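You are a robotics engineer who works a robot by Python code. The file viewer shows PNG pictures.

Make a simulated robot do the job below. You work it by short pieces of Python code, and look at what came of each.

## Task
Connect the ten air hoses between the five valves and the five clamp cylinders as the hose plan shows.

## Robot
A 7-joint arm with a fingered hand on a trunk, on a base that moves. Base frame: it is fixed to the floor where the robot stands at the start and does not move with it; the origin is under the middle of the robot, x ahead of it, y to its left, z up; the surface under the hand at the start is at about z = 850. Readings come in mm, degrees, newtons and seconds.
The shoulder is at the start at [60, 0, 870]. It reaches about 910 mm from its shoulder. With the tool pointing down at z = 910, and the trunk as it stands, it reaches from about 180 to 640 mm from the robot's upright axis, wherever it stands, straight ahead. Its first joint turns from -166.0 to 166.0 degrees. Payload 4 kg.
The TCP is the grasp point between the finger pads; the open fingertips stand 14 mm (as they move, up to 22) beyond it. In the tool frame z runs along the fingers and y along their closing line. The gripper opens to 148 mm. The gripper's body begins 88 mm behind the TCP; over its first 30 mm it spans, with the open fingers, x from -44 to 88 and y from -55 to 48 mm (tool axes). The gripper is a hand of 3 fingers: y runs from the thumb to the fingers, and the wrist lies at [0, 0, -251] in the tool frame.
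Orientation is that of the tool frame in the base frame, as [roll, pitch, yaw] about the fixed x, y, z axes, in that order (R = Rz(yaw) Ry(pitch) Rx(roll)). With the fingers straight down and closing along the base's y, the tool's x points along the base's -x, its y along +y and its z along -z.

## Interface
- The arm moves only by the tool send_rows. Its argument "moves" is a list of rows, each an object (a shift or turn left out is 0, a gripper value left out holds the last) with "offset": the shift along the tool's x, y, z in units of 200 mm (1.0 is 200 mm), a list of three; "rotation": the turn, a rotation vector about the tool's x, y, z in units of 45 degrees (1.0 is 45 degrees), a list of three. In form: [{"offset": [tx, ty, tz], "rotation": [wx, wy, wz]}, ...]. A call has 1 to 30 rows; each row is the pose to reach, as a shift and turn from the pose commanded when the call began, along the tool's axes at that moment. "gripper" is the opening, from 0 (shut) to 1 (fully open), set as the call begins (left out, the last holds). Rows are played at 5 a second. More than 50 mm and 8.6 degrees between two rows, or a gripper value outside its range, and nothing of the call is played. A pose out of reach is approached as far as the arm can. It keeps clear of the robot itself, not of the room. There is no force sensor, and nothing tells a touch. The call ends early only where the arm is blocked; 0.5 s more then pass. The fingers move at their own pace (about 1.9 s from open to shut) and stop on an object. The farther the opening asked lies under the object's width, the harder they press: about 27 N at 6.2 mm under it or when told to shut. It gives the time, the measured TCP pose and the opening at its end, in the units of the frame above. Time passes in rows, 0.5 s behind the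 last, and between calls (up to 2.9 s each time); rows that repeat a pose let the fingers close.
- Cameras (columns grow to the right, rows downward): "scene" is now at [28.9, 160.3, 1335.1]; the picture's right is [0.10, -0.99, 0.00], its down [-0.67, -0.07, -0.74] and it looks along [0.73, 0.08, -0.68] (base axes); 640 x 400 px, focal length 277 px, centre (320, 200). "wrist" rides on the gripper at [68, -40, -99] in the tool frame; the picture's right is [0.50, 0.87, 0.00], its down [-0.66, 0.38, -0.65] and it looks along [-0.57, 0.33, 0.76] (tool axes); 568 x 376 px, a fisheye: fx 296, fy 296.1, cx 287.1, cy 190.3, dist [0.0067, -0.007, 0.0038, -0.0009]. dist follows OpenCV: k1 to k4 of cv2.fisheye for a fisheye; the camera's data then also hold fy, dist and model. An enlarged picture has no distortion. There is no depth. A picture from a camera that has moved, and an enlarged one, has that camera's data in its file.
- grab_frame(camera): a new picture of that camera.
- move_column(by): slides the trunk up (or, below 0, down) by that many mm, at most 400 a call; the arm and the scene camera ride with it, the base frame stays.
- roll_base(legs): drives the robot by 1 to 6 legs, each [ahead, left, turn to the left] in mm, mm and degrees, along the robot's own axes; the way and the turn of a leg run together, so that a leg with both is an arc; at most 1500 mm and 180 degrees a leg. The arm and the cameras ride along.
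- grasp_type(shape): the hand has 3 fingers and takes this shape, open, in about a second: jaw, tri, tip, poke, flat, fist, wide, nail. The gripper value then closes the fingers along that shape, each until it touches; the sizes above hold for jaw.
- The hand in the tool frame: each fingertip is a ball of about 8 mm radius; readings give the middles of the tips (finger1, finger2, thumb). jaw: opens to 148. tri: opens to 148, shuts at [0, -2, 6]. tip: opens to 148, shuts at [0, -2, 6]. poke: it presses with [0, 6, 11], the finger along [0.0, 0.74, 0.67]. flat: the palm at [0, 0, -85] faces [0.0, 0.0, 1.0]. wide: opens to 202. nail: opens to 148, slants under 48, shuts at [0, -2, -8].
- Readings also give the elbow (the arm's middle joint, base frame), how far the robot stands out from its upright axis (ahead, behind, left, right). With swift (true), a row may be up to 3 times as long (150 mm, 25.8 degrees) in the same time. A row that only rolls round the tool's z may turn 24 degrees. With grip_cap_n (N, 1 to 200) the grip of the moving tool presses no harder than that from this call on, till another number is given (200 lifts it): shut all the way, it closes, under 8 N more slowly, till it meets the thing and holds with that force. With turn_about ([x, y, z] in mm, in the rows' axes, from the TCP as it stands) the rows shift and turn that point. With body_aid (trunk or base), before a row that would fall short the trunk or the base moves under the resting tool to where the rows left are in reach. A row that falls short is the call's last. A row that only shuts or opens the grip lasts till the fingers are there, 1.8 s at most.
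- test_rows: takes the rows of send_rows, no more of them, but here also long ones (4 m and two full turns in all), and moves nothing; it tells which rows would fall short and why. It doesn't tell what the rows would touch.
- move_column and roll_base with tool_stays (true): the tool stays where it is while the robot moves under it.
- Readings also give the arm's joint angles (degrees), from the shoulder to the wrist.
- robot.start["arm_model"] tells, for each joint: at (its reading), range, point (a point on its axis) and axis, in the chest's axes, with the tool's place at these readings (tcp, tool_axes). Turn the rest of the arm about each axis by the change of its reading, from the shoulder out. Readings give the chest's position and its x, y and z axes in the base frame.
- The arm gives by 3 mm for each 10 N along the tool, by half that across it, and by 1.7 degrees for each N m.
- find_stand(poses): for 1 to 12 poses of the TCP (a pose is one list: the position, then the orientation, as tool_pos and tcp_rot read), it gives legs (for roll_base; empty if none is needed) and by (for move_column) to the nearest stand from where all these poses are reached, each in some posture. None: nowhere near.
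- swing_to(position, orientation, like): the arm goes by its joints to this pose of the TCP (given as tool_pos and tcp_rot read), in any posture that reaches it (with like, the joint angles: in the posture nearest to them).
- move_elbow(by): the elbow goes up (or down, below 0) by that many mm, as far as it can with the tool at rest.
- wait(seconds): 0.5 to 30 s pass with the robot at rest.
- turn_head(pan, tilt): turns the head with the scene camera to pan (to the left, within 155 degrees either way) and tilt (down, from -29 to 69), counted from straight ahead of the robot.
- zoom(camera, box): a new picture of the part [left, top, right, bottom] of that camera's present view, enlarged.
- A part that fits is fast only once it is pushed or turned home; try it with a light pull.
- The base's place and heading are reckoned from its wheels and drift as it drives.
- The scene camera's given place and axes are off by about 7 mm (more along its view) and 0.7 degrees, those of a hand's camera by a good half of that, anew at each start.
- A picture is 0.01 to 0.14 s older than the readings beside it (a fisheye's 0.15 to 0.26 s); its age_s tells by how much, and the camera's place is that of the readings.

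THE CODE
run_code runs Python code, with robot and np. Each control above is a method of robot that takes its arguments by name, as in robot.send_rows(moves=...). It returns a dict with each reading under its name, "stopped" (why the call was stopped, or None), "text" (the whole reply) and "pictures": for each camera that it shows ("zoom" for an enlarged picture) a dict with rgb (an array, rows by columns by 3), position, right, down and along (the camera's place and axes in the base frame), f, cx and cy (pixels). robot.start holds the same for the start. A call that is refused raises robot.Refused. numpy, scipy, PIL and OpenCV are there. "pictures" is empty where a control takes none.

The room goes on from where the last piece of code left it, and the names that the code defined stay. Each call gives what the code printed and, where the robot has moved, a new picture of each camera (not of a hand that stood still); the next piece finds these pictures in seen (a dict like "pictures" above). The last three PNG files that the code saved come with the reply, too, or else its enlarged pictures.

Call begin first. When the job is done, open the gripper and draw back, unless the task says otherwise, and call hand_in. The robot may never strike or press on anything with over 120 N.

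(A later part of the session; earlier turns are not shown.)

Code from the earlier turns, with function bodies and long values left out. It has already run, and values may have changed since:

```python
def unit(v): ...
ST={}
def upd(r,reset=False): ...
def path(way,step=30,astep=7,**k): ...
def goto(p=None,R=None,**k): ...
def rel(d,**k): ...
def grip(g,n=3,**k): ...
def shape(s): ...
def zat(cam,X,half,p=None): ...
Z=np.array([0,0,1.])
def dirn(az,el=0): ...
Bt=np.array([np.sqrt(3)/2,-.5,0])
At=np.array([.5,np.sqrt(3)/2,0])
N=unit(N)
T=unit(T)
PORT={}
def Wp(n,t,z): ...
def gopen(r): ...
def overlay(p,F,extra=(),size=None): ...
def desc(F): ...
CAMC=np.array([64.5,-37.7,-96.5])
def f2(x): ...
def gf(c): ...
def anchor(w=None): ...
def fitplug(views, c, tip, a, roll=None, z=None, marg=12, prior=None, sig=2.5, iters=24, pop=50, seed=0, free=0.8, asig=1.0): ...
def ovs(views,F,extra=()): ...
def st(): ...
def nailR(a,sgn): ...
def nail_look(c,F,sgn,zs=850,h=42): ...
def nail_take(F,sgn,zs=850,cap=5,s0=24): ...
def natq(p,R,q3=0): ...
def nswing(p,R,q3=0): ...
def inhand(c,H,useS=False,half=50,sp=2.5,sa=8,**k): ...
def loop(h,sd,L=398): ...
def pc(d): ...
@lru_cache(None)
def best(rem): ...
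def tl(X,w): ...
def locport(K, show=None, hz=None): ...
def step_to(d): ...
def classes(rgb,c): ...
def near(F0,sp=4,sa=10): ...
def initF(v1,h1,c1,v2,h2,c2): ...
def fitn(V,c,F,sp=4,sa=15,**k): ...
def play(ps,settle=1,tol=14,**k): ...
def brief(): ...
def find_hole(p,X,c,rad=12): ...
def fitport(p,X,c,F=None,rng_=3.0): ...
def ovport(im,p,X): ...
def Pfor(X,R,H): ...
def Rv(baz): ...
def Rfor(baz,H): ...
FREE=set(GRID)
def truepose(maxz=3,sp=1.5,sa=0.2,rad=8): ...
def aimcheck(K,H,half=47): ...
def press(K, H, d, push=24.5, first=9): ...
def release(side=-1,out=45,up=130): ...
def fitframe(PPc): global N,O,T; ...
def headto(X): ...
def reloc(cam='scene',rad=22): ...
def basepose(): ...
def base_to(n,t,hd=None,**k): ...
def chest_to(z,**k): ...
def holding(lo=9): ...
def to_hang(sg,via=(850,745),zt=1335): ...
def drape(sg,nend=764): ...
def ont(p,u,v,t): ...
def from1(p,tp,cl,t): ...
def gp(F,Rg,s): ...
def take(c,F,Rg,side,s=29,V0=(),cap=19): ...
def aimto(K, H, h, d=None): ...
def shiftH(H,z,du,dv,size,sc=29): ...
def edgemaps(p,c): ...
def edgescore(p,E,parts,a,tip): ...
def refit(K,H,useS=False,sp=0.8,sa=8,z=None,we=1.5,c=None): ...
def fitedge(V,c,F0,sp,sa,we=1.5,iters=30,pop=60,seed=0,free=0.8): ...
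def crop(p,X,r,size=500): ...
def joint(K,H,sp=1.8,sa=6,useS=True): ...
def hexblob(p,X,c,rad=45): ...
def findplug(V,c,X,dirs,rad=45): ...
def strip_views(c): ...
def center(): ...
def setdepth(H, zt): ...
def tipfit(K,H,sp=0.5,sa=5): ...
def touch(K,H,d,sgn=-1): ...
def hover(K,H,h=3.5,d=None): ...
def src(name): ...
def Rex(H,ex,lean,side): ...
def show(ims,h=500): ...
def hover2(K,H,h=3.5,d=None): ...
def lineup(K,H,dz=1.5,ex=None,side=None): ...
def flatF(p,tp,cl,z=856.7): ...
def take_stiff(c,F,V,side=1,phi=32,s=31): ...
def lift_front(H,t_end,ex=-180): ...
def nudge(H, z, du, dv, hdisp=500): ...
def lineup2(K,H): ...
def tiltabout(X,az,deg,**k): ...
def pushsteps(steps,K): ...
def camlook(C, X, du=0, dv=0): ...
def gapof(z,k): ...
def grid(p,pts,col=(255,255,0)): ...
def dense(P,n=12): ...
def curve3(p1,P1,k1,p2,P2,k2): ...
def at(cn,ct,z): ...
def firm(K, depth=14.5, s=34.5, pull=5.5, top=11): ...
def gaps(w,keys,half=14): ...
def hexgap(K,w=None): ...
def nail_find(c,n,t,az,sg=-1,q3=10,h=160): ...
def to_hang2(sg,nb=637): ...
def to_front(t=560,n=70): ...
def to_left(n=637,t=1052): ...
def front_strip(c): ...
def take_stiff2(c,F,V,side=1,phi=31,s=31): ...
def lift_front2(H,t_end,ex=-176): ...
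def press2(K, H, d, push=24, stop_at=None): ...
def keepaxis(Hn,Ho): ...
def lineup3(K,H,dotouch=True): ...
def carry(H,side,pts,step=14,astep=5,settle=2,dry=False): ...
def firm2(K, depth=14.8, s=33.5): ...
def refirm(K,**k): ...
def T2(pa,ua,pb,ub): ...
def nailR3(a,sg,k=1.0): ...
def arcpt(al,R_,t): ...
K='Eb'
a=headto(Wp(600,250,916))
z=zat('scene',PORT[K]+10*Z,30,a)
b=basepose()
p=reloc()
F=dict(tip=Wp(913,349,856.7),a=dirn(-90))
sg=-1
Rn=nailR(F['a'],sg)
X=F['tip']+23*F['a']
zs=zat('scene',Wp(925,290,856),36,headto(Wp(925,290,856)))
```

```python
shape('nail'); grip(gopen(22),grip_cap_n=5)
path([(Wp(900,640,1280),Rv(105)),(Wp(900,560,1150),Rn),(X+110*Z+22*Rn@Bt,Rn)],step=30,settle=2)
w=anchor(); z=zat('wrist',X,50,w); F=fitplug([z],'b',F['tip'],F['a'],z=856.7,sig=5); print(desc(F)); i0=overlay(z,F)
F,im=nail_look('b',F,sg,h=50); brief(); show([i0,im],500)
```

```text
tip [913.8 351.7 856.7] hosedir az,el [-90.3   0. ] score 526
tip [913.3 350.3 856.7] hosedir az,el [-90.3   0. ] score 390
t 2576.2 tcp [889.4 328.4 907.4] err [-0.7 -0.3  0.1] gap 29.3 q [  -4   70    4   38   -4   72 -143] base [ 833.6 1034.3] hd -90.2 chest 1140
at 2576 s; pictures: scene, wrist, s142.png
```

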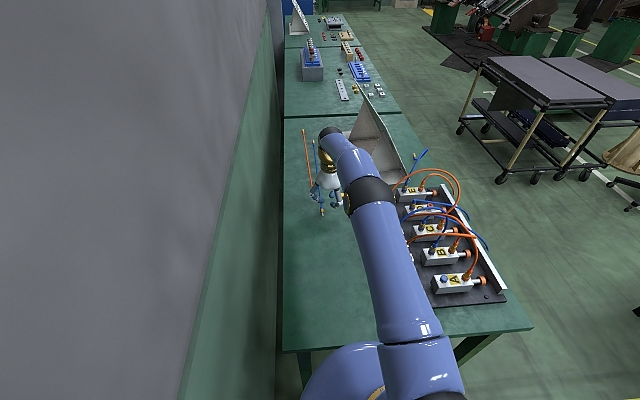

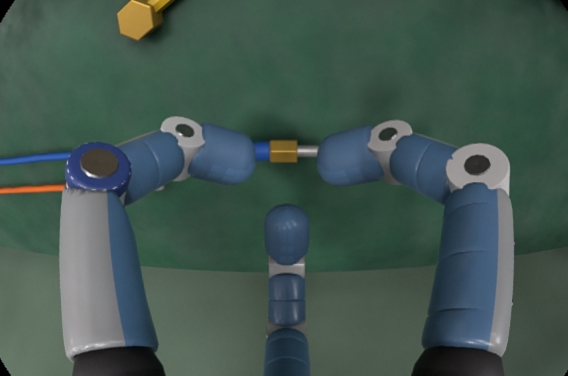

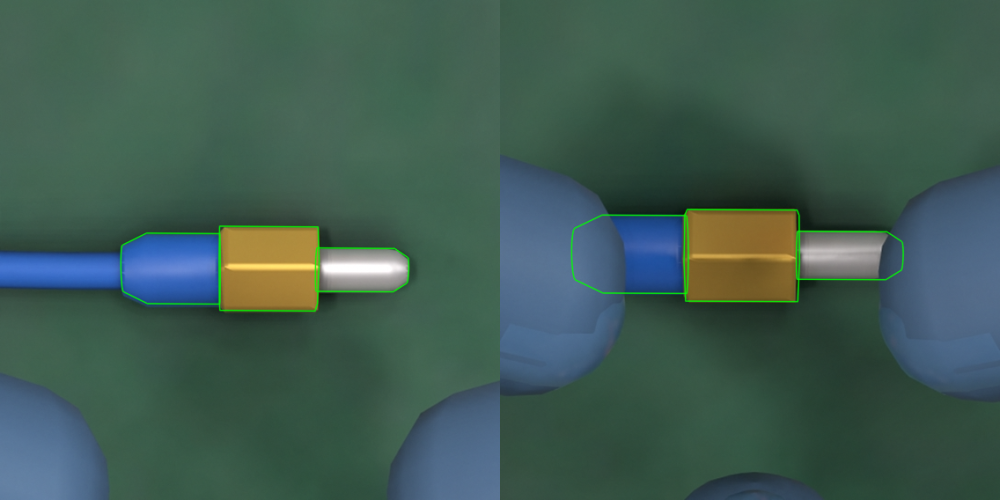

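```python
ok,im=nail_take(F,sg); print(ok); holding(); grip(0,3,grip_cap_n=9); brief(); show([im],500)
```

```text
gap 29.3 r [22.2 22.2 22.4] z [-8.4 -8.2 -8.5] tcp [907.5 327.1 848.9] err [-0.7  0.8  0.9]
gap 15.3 r [13.4 15.9 15.3] z [-9.  -8.7 -8.8] tcp [908.  326.7 871.6] err [-0.2  0.3 -0.4]
True
t 2582.8 tcp [907.5 327.  872. ] err [-0.6  0.6  0. ] gap 14.5 q [  -6   75    5   34   -5   71 -142] base [ 833.6 1034.3] hd -90.2 chest 1140
at 2583 s; pictures: scene, wrist, s143.png
```

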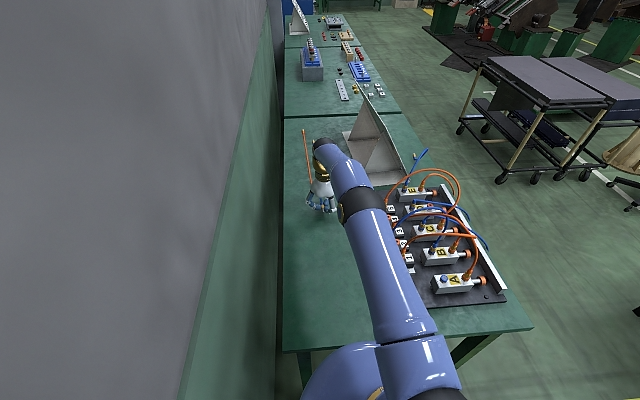

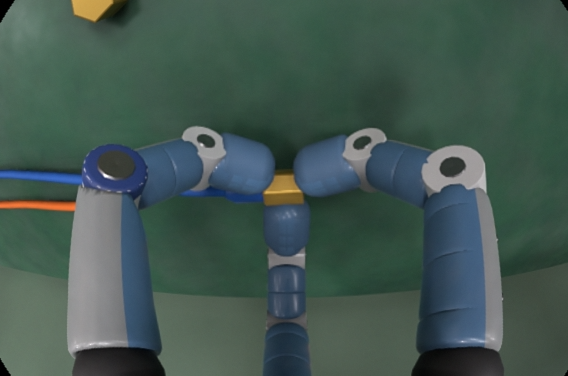

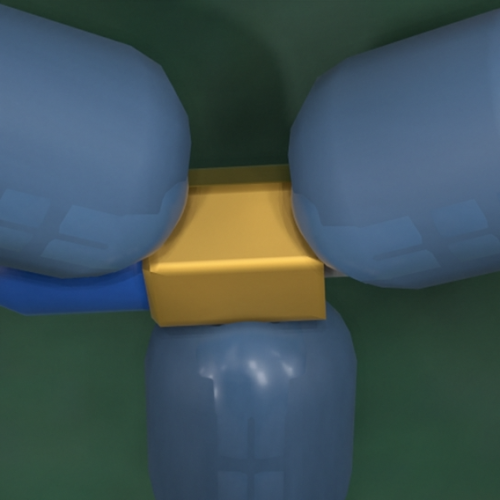

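```python
to_hang2(sg); robot.wait(seconds=3); st()
a=headto(Wp(380,740,950)); show([a,gf('wrist')],550)
```

```text
t 2594.5 tcp [ 698.8  763.8 1335.4] err [0. 0. 0.] gap 13.5 q [  -7  -18    6   94    2  104 -136] base [ 635.3 1055.1] hd -90.2 chest 1141 
t 2603.5 tcp [ 412.6  741.1 1260.6] err [-2.4 -0.9  0.6] gap 14.0 q [  23   -5  -17   95   -1   89 -100] base [ 635.6 1055. ] hd -90.2 chest 1141 
gap 14.0 r [10.5 15.9 14. ] z [-9.2 -9.7 -9. ] tcp [ 413.7  741.1 1260.5] err [-1.3 -0.9  0.5]
at 2611 s; pictures: scene, wrist, s144.png
```

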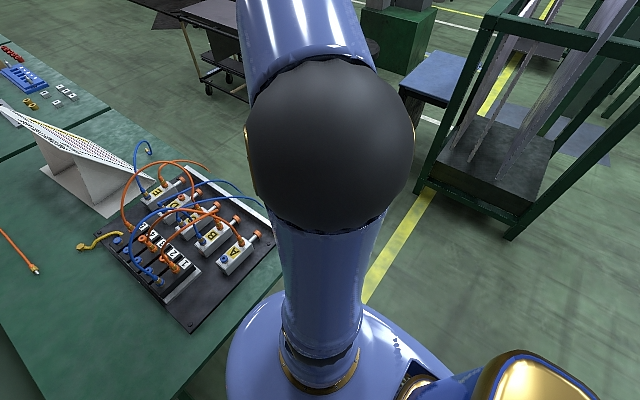

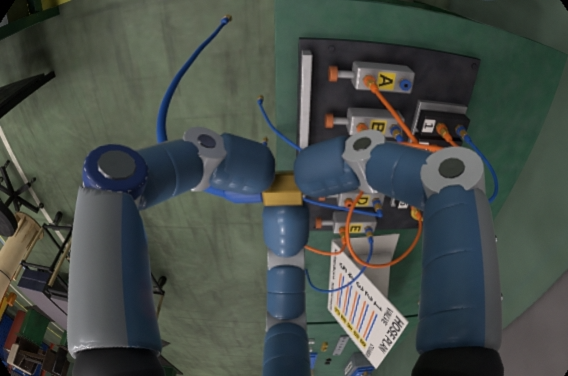

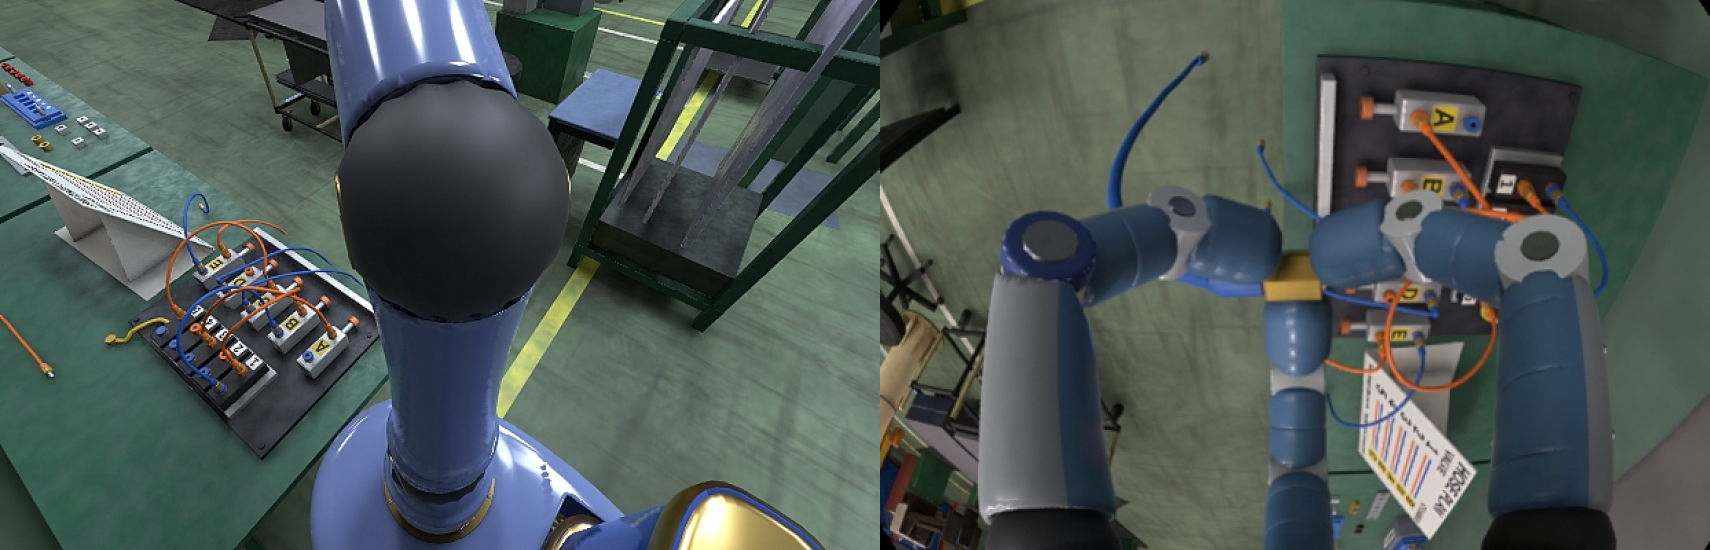

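```python
drape(sg); brief()
F,V=strip_views('b'); brief(); show(ovs(V,F)+[gf('wrist')],500)
```

```text
t 2628.9 tcp [763.8 743.6 915. ] err [-0.2  1.6  2. ] gap 32.4 q [-10  17  20 143 -16  22 -16] base [ 635.6 1055. ] hd -90.2 chest 1142 
like [ 52.9   8.9   6.1 113.1  -8.   52.4 107.4] 0.0
t 2645.4 tcp [315.3 735.8 948.9] err [0. 0. 0.] gap 51.4 q [ 49   9   1 113  -7  53 106] base [ 635.6 1055. ] hd -90.2 chest 1008 
hex at [334.  730.8 803.5] [1.43, 1.43]
tip [320.4 732.8 792.5] hosedir az,el [ 0.5 45.1] score 926
t 2646.8 tcp [326.1 743.9 878.9] err [-0.5  0.  -0.2] gap 51.4 q [ 51  13   4 121 -10  40 110] base [ 635.6 1055. ] hd -90.2 chest 1009
at 2647 s; pictures: scene, wrist, s145.png
```

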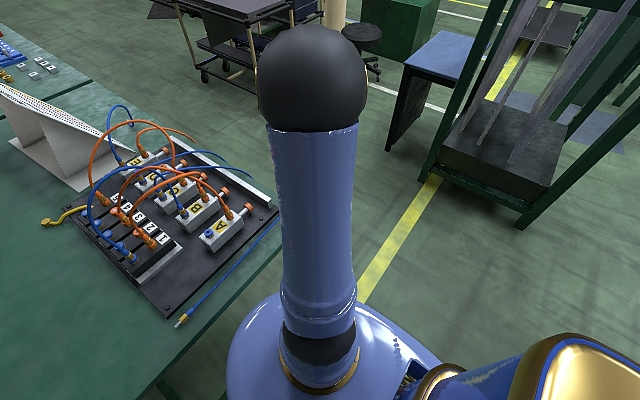

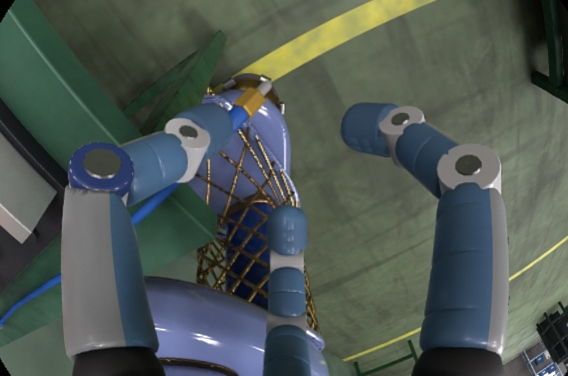

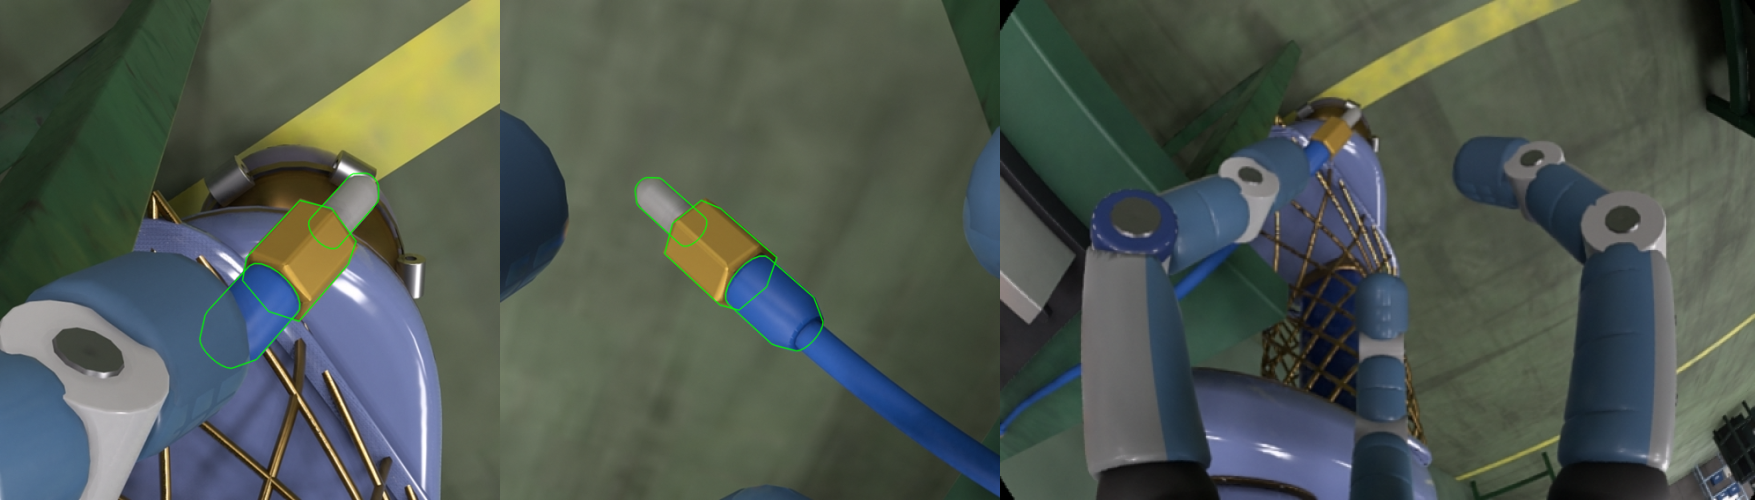

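```python
H,ims=take_stiff('b',F,V,side=1,phi=30,s=29)
show(ims+[gf('wrist')],500)
```

```text
cam az [119.4   7.2] hand [ 1.3 75.1]
like [  61.     7.2   17.9  116.3  -17.4   47.4 -123.2] 0.0
t 2652.0 tcp [309.3 730.7 950.7] err [0. 0. 0.] gap 51.4 q [  62    7   20  116  -18   48 -123] base [ 635.6 1055. ] hd -90.2 chest 1009 
tip [320.3 732.8 792.8] hosedir az,el [ 0.6 45. ] score 1355
gap 24.7 r [20.3 19.6 21.4] z [5.9 5.2 5.8] tcp [343.7 733.2 818.2] err [ 0.5  0.1 -0.6]
gap 9.6 r [12.9  9.9 10. ] z [5.8 4.5 4. ] tcp [343.9 733.3 818.2] err [ 0.6  0.2 -0.6]
tip [326.3 735.8 788.2] hosedir az,el [-1.7 55.4] score 269 | in tool [ 2.7 -9.2 33.5] [-0.024, 0.335, -0.942] phi 19.6
s [30.9 32.3 27.6] up [-5.  -3.4 10.6] lat [  9.5 -10.7  -1.9] d [10.7 11.2 10.8]
t 2661.4 tcp [343.6 733.5 819.2] err [0.4 0.4 0.4] gap 9.6 q [ 52  19  12 130 -36  26 -99] base [ 635.6 1055. ] hd -90.2 chest 1009
at 2661 s; pictures: scene, wrist, s146.png
```

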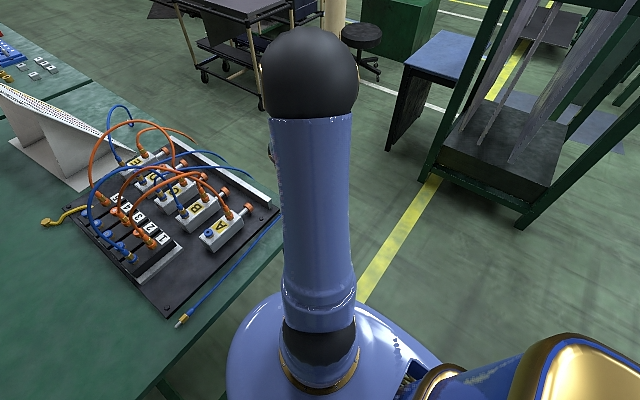

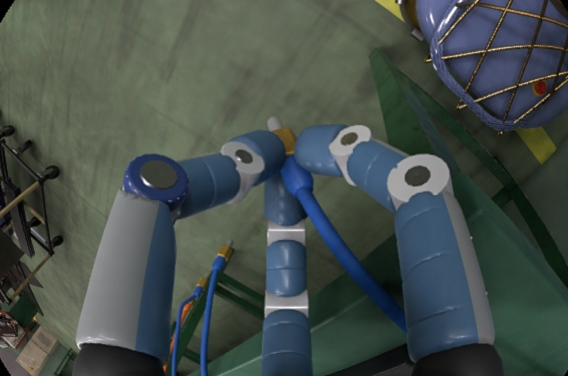

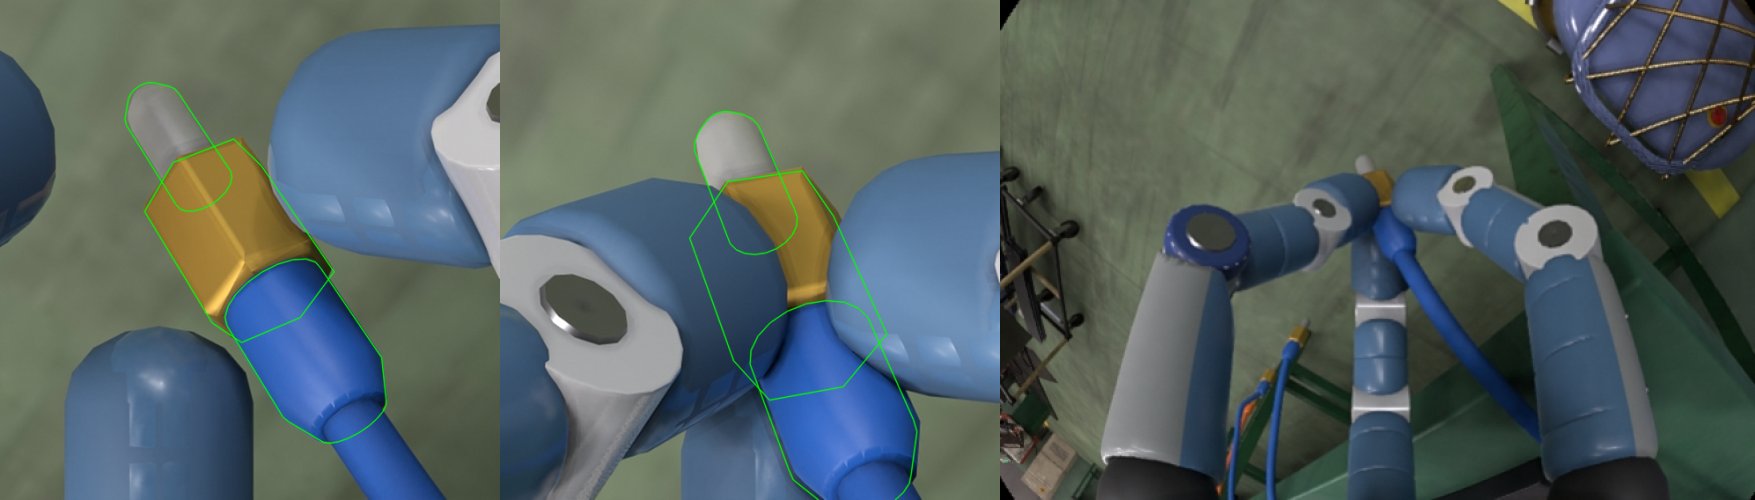

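```python
chest_to(1140,tool_stays=True); holding(5); brief()
K='Ab'
pts1=[(330,735,900,0,38),(400,735,1060,0,40),(500,735,1180,0,36),(600,725,1240,0,30),(740,705,1240,0,30),(850,690,1230,0,30)]
pts2=[(850,690,1150,0,30),(770,690,1090,0,30),(690,680,1030,-8,20),(630,665,990,-15,8),(610,652,960,-15,0)]
carry(H,1,pts1+pts2,dry=True)
```

```text
t 2664.0 tcp [343.5 733.6 818.9] err [0. 0. 0.] gap 9.8 q [ 28  41 -14 129 -54   2 -75] base [ 635.6 1055. ] hd -90.2 chest 1138 
every row is in reach
fingertips at the last pose, as now bent (base frame): [[410.0, 809.0, 992.0], [410.0, 789.0, 993.0], [395.0, 798.0, 988.0]]
at 2664 s; pictures: scene, wrist
```

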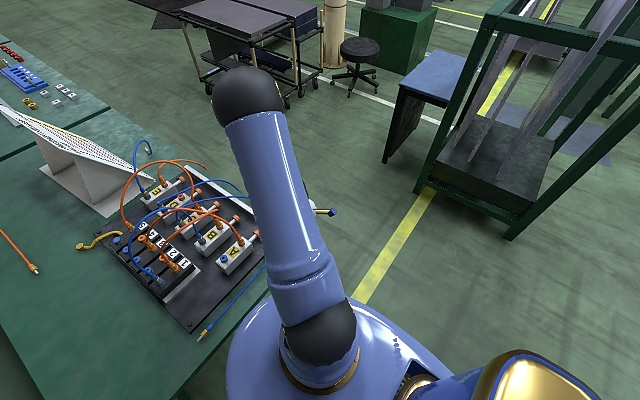

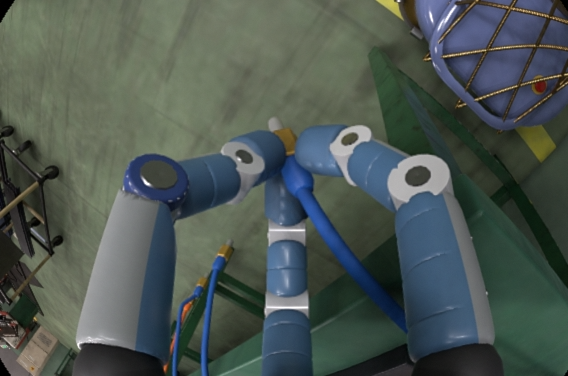

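```python
carry(H,1,[(326,735,930,0,33)]+pts1[1:],step=14,astep=4)
a=headto(Wp(900,690,950)); show([a,gf('wrist')],550)
```

```text
t 2678.7 tcp [ 862.3  687.2 1260.1] err [-2.9 -0.9 -1.3] gap 8.7 q [ 13  19  73  81 -24 101 -33] base [ 635.6 1055. ] hd -90.2 chest 1140
at 2683 s; pictures: scene, wrist, s147.png
```

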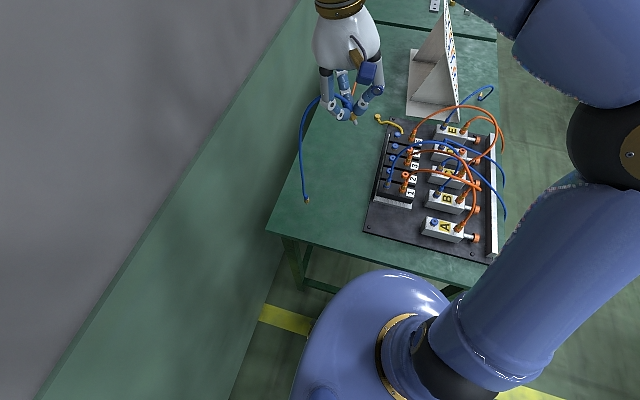

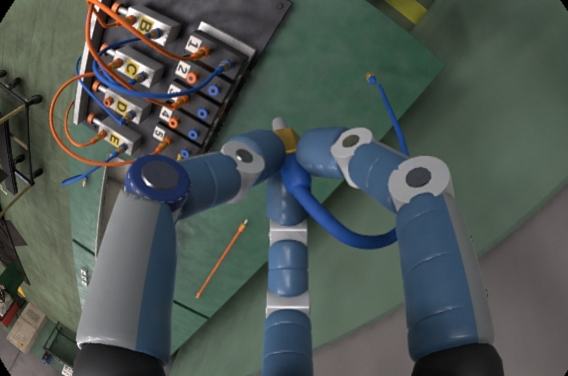

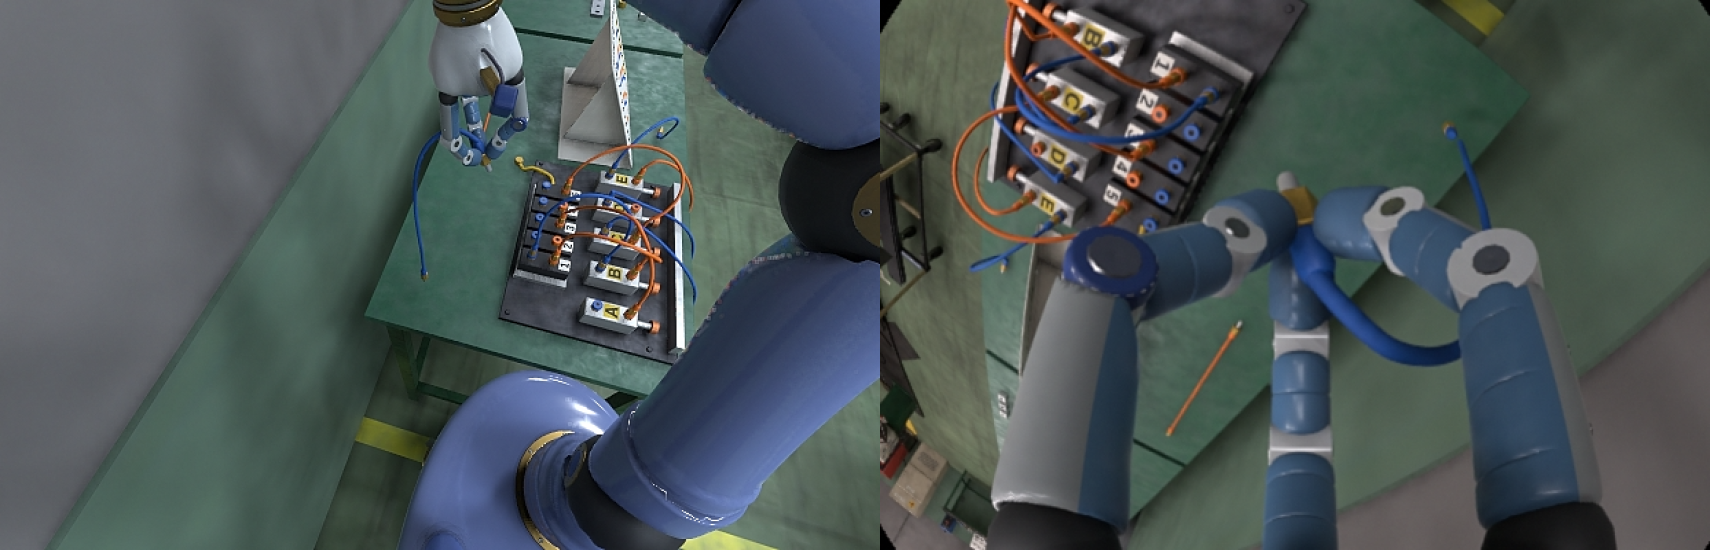

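```python
pts2=[(835,690,1150,0,30),(770,690,1090,0,28),(690,680,1030,-8,20),(630,665,990,-15,8),(610,652,960,-15,0)]
carry(H,1,pts2,step=14,astep=4)
a=headto(PORT[K]+30*Z)
H,ims=refit(K,H,useS=True)
show([a]+ims,500)
```

```text
t 2693.5 tcp [605.4 650.5 996.2] err [-1.7 -0.3  1.5] gap 8.6 q [ 83  35  78 130 -23  40 -66] base [ 635.6 1055. ] hd -90.2 chest 1140 
refit tip [ 3.2 -3.3 34.9] moved [0.4 5.9 1.4] turn 12.7 phi 7.0 score 112
at 2695 s; pictures: scene, wrist, s148.png
```

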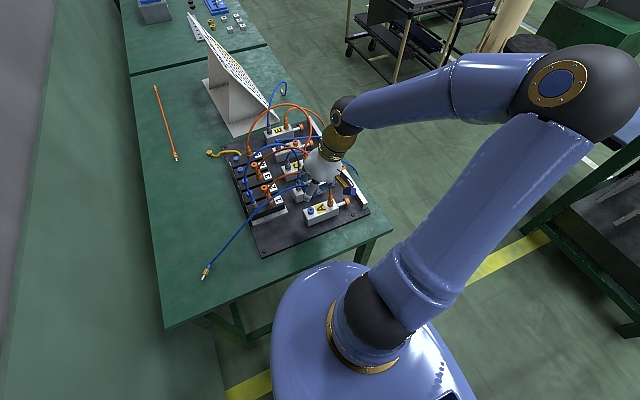

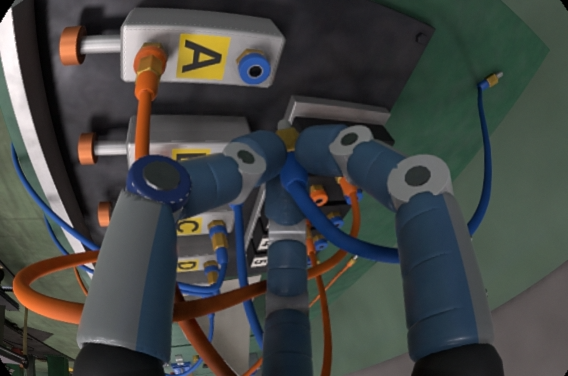

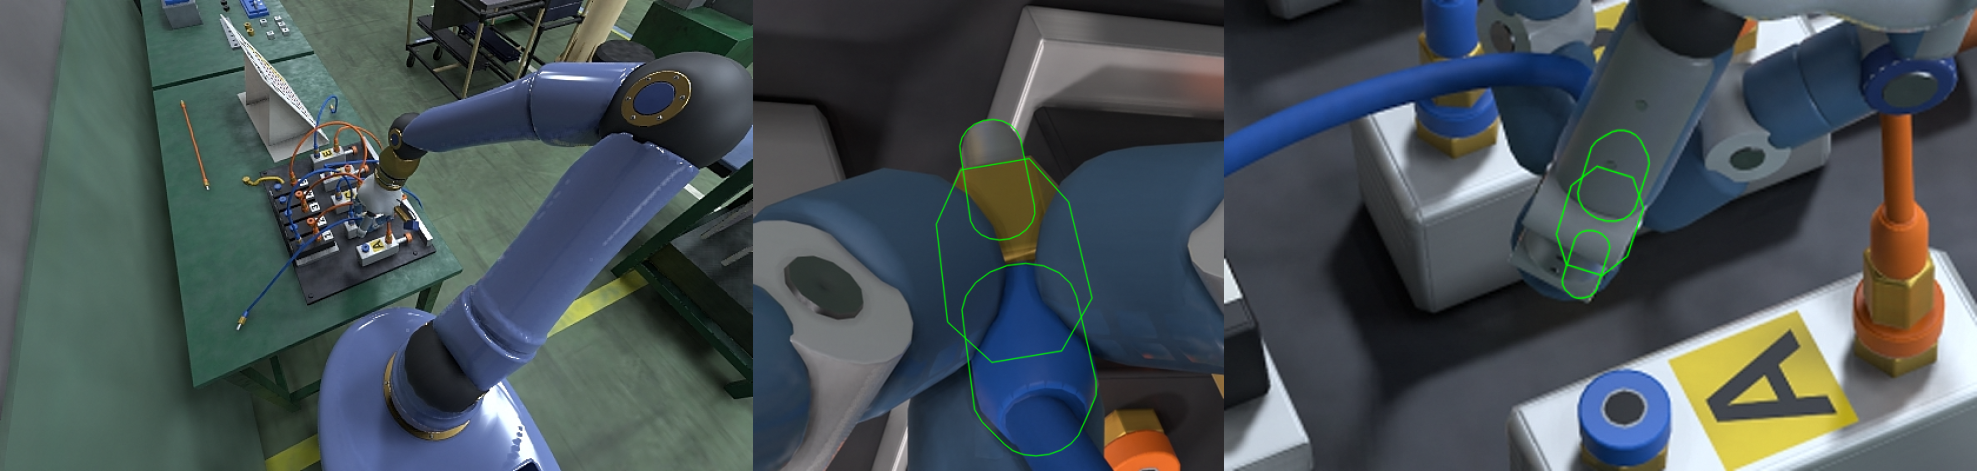

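```python
def touch2(K,H,d,sgn=-1):
    R=ST['cR']; al=R@At; al=unit([al[0],al[1],0]); P0=ST['cp']-d+6.8*sgn*al
    goto(P0+10*Z,R,step=5,settle=1); goto(P0+7*Z,R,step=3,settle=2); w,x,out=truepose(maxz=2); e0=w['toolp']+x[:3]-ST['cp']; hit=False; L=[]
    for h in (4,1.5,-1,-3.5,-6,-8.5):
        goto(P0+h*Z,R,step=2.5,settle=1); w,x,out=truepose(maxz=2); tp=w['toolp']+x[:3]; e=tp-ST['cp']-e0; L.append((h,round(float(e[2]),1)))
        if e[2]>2.3: hit=True; break
    print(L)
    goto(P0+(h+e[2]+5)*Z,R,step=4,settle=1)
    if not hit: print('no touch'); return H
    dl=H[0]-CAMC; cam=tp+w['toolR']@CAMC; dw=w['toolR']@dl; tip=CAMC+dl*(916-0.08*e[2]*3-cam[2])/dw[2]
    print('touch at',h,'give %.1f'%e[2],'ports',len(out),'tip in tool',H[0],'->',tip)
    return tip,H[1]
def lineup4(K,H):
    aimto(K,H,9); d,im0,z,Ft=aimcheck(K,H)
    H=touch2(K,H,d); d,i2=hover2(K,H); z=zat('wrist',PORT[K]+10*Z,47)
    return H,d,z,[im0]+i2
import inspect
carry(H,1,[(610,652,958,-15,0)],step=8,astep=3)
H,i0=refit(K,H,useS=True); show(i0,490)
```

```text
t 2696.4 tcp [608.2 648.9 993.4] err [-0.2 -0.5  0.4] gap 8.6 q [ 70  27  71 128 -27  44 -56] base [ 635.6 1055. ] hd -90.2 chest 1140 
refit tip [ 3.3 -3.2 34.9] moved [0.1 0.2 0.1] turn 0.5 phi 7.0 score 314
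at 2696 s; pictures: scene, wrist, s149.png
```

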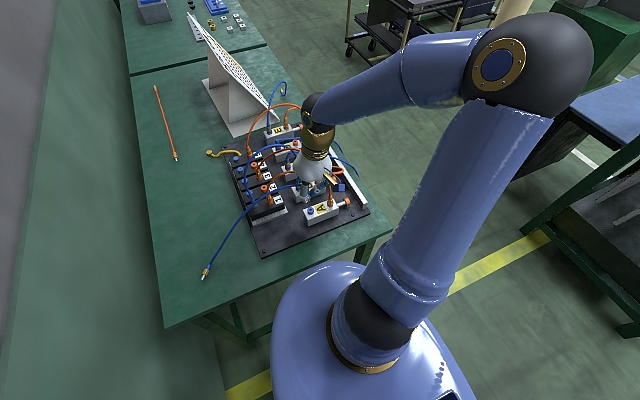

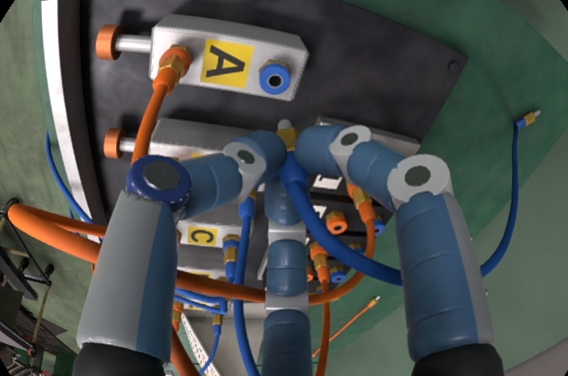

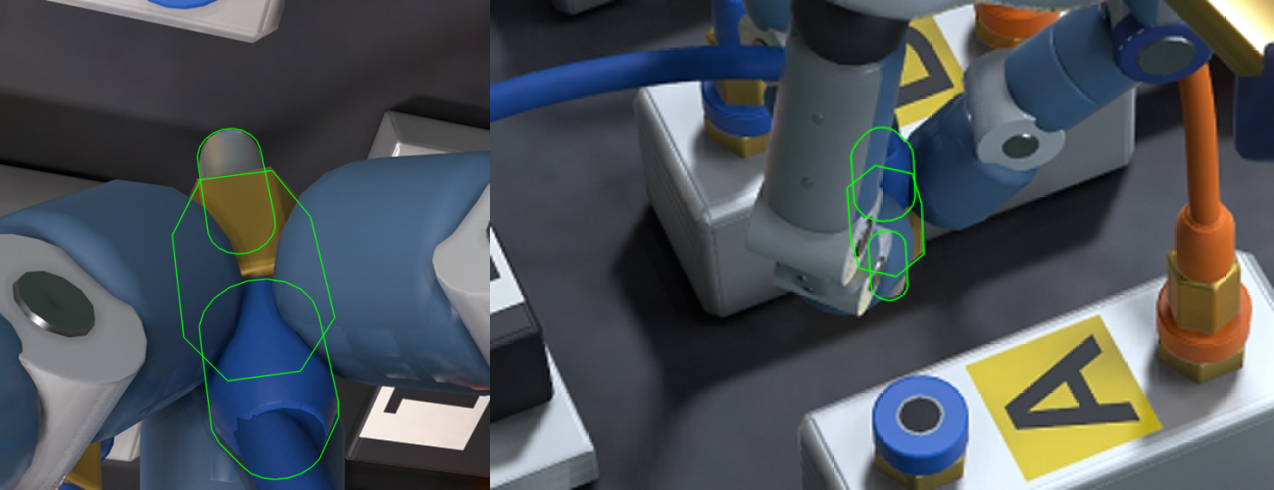

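```python
carry(H,1,[(610,653,934,-15,0)],step=8)
H,d,z,ims=lineup4(K,H); brief()
show(ims+[z],490)
```

```text
t 2697.5 tcp [609.4 648.5 970.5] err [ 1.2 -2.   1.4] gap 8.6 q [ 65  28  66 130 -31  40 -54] base [ 635.6 1055. ] hd -90.2 chest 1140 
aim Ab ports 2 pnp [-0.  -3.2 -0.8] ring shift [ 0.1 -0.1] (254) tip-hole [ 2.6 -4.  18. ] tilt 0.1
aim Ab ports 1 pnp [-0.6 -0.5  0.2] ring shift [-0.8  2.2] (218) tip-hole [-0.6  0.3 10.3] tilt 0.1
[(4, 0.7), (1.5, 2.5)]
touch at 1.5 give 2.5 ports 3 tip in tool [ 3.3 -3.2 34.9] -> [ 1.3 -2.1 39.2]
aim Ab ports 3 pnp [ 0.3 -2.2 -1.1] ring shift [ 0.  -0.1] (226) tip-hole [-7.7 -4.3  4.2] tilt 0.2
aim Ab ports 2 pnp [0.4 2.5 1.6] ring shift [-0.1  3.9] (200) tip-hole [-0.2  1.7  6.5] tilt 0.3
t 2702.9 tcp [605.  655.7 960.4] err [-2.2 -0.8  2.4] gap 8.9 q [ 65  29  64 131 -32  38 -54] base [ 635.6 1055. ] hd -90.2 chest 1140
at 2703 s; pictures: scene, wrist, s150.png
```

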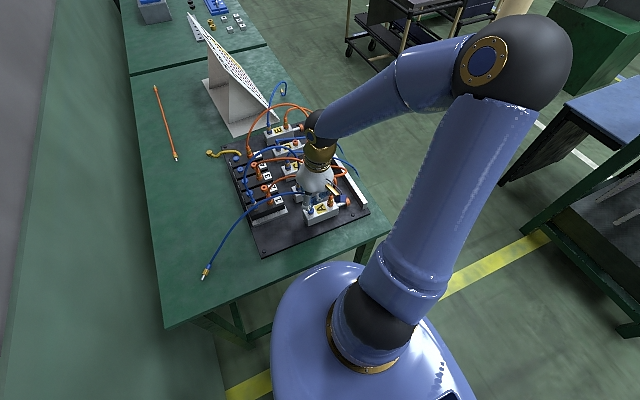

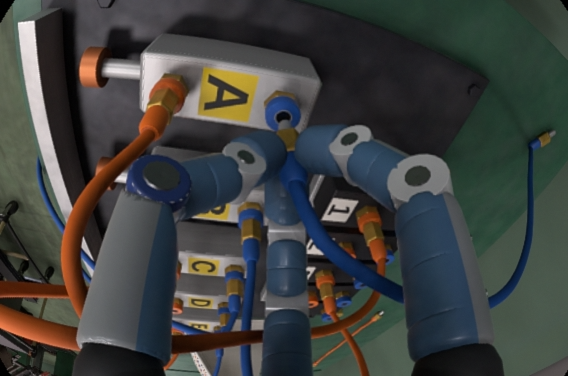

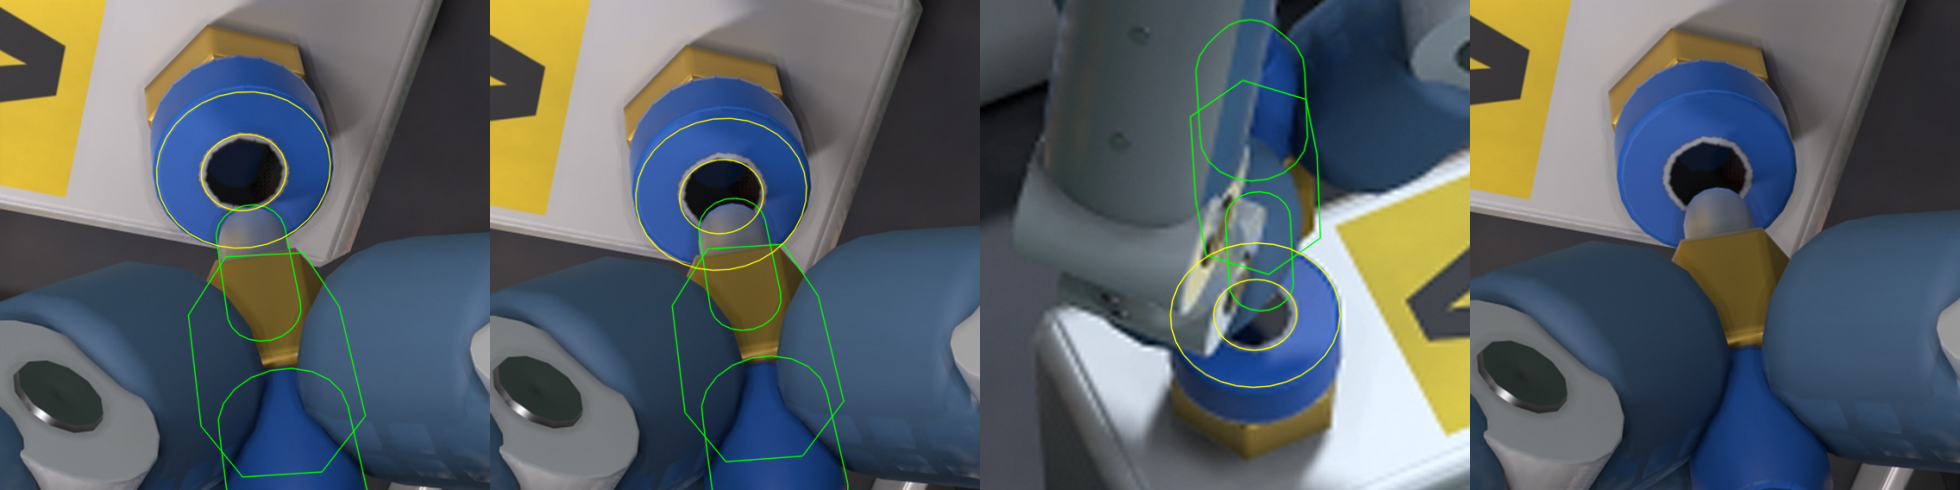

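```python
rel([0,0,25],step=8)
print(ST['r']['elbow'])
r=robot.move_elbow(by=150); upd(r); brief(); print(r['elbow'])
robot.wait(seconds=1.5); st(); holding(5)
for i in range(3):
    grip_=None; goto(ST['cp'],settle=2); brief()
```

```text
[236.1, 1013.4, 1436.5]
t 2705.3 tcp [606.8 654.2 985.2] err [-0.4 -2.4  2.2] gap 8.9 q [ 38  13  31 130   0  38 -83] base [ 635.6 1055. ] hd -90.2 chest 1139 
[320.1, 1030.0, 1461.1]
gap 8.9 r [12.4 10.4  9.4] z [4.8 5.3 5.3] tcp [607.5 654.2 984.3] err [ 0.3 -2.3  1.3]
t 2707.5 tcp [606.5 654.4 985.1] err [-0.7 -2.1  2.1] gap 8.9 q [ 38  13  31 130   0  38 -83] base [ 635.6 1055. ] hd -90.2 chest 1139 
t 2708.2 tcp [606.5 654.4 985.1] err [-0.7 -2.1  2.1] gap 8.9 q [ 38  13  31 130   0  38 -83] base [ 635.6 1055. ] hd -90.2 chest 1139 
t 2708.9 tcp [606.5 654.4 985.1] err [-0.7 -2.1  2.1] gap 8.9 q [ 38  13  31 130   0  38 -83] base [ 635.6 1055. ] hd -90.2 chest 1139
at 2709 s; pictures: scene, wrist
```

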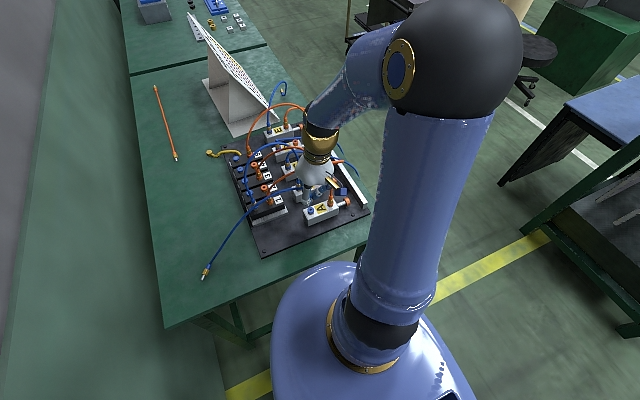

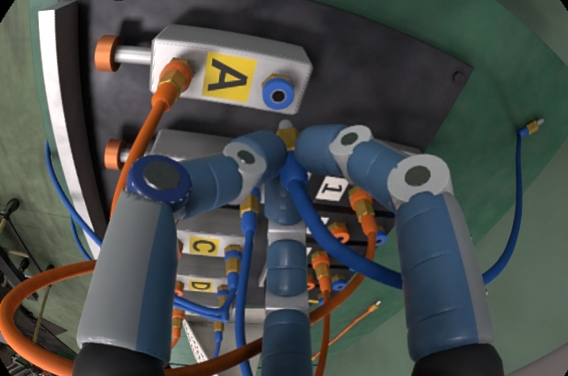

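```python
H=(CAMC+(H[0]-CAMC)*(37.5+99)/(H[0][2]+99),H[1]); print(H[0])
H,d,z,ims=lineup4(K,H); brief()
show(ims+[z],490)
```

```text
[ 2.1 -2.5 37.5]
aim Ab ports 2 pnp [ 0.2 -3.2  0.1] ring shift [0. 0.] (257) tip-hole [ 0.2  0.3 30.8] tilt 0.4
aim Ab ports 1 pnp [-0.1 -0.  -0.1] ring shift [-0.3  2. ] (214) tip-hole [0.2 0.4 8. ] tilt 0.4
[(4, 0.4), (1.5, 2.1), (-1, 1.6), (-3.5, 3.6)]
touch at -3.5 give 3.6 ports 2 tip in tool [ 2.1 -2.5 37.5] -> [ 1.6 -2.2 38.6]
aim Ab ports 2 pnp [ 0.1 -1.4 -0.3] ring shift [-0.  1.] (206) tip-hole [-6.  -1.6  5.1] tilt 0.3
aim Ab ports 2 pnp [ 0.1 -0.7  1. ] ring shift [-0.9  2.1] (207) tip-hole [-1.1 -0.5  3.7] tilt 0.3
t 2716.4 tcp [604.3 654.2 957. ] err [-2.1 -1.7  0.2] gap 8.9 q [ 36  17  29 131  -3  33 -81] base [ 635.6 1055. ] hd -90.2 chest 1139
at 2716 s; pictures: scene, wrist, s151.png
```

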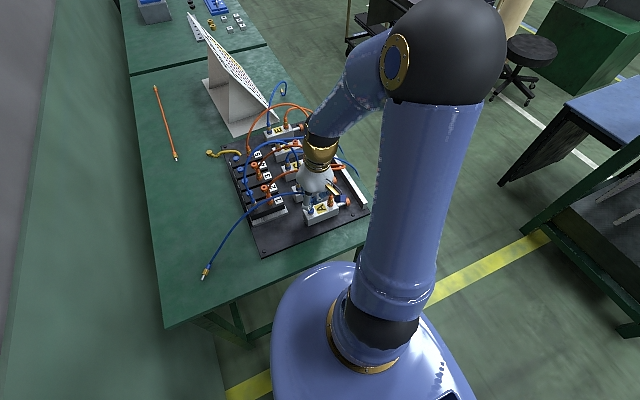

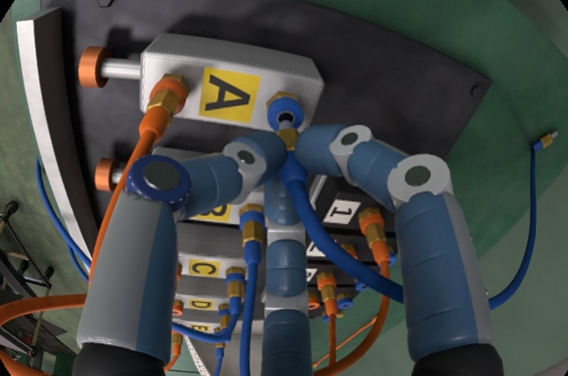

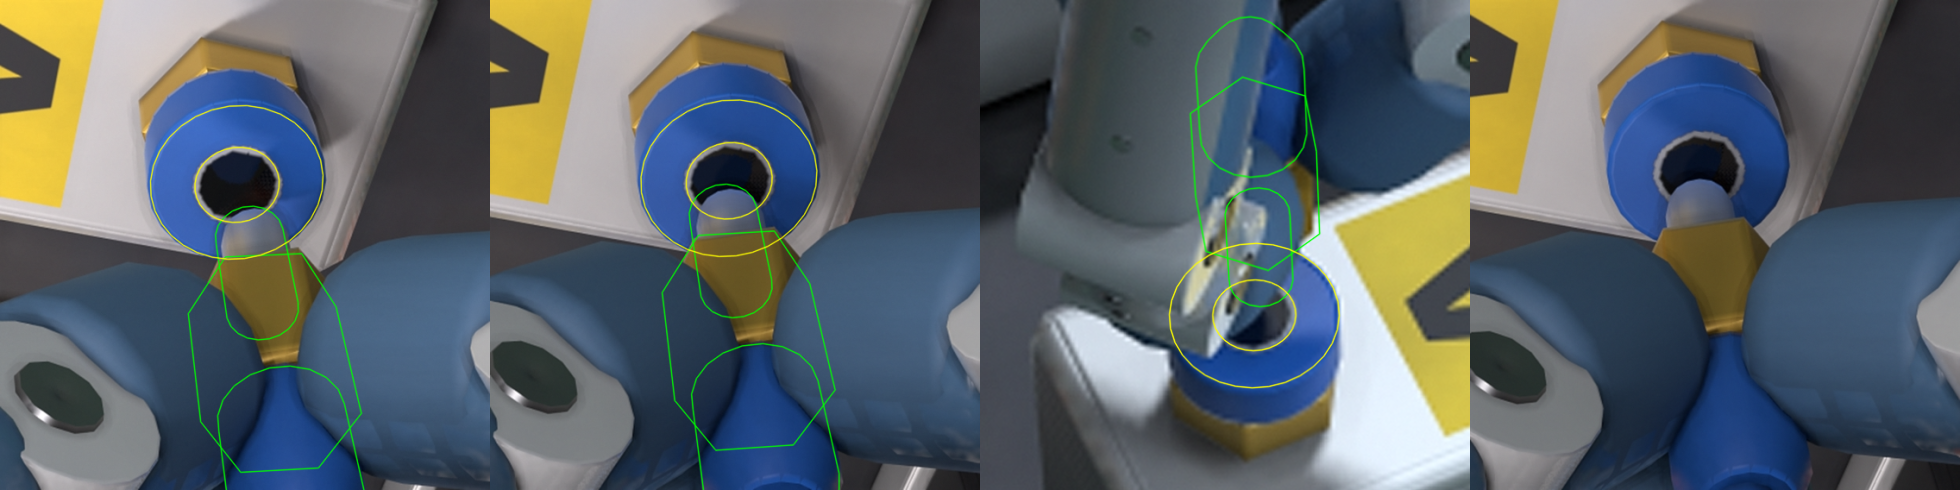

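```python
d=-0.8*N-0.9*T+3.7*Z
ok,im=press2(K,H,d); print(ok); brief()
show(im,490)
```

```text
cmd 5.0 reached 3.5 lateral [ 1.1 -0.1] gap 9.0
  cmd 12.0 reached 9.8 lateral [ 1.5 -0.6] gap 9.1
  cmd 18.0 reached 13.6 lateral [ 1.  -0.3] gap 9.1
  cmd 24.0 reached 15.3 lateral [0.8 0.4] gap 9.8
  cmd 11.6 reached 13.5 lateral [0.  0.5] gap 9.0
  cmd 21.3 reached 14.9 lateral [ 0.3 -0.7] gap 9.6
True
t 2725.6 tcp [605.9 655.6 939.9] err [-1.3 -1.1  1.7] gap 9.0 q [ 34  20  28 132  -5  30 -79] base [ 635.6 1055. ] hd -90.2 chest 1141
at 2726 s; pictures: scene, wrist, s152.png
```

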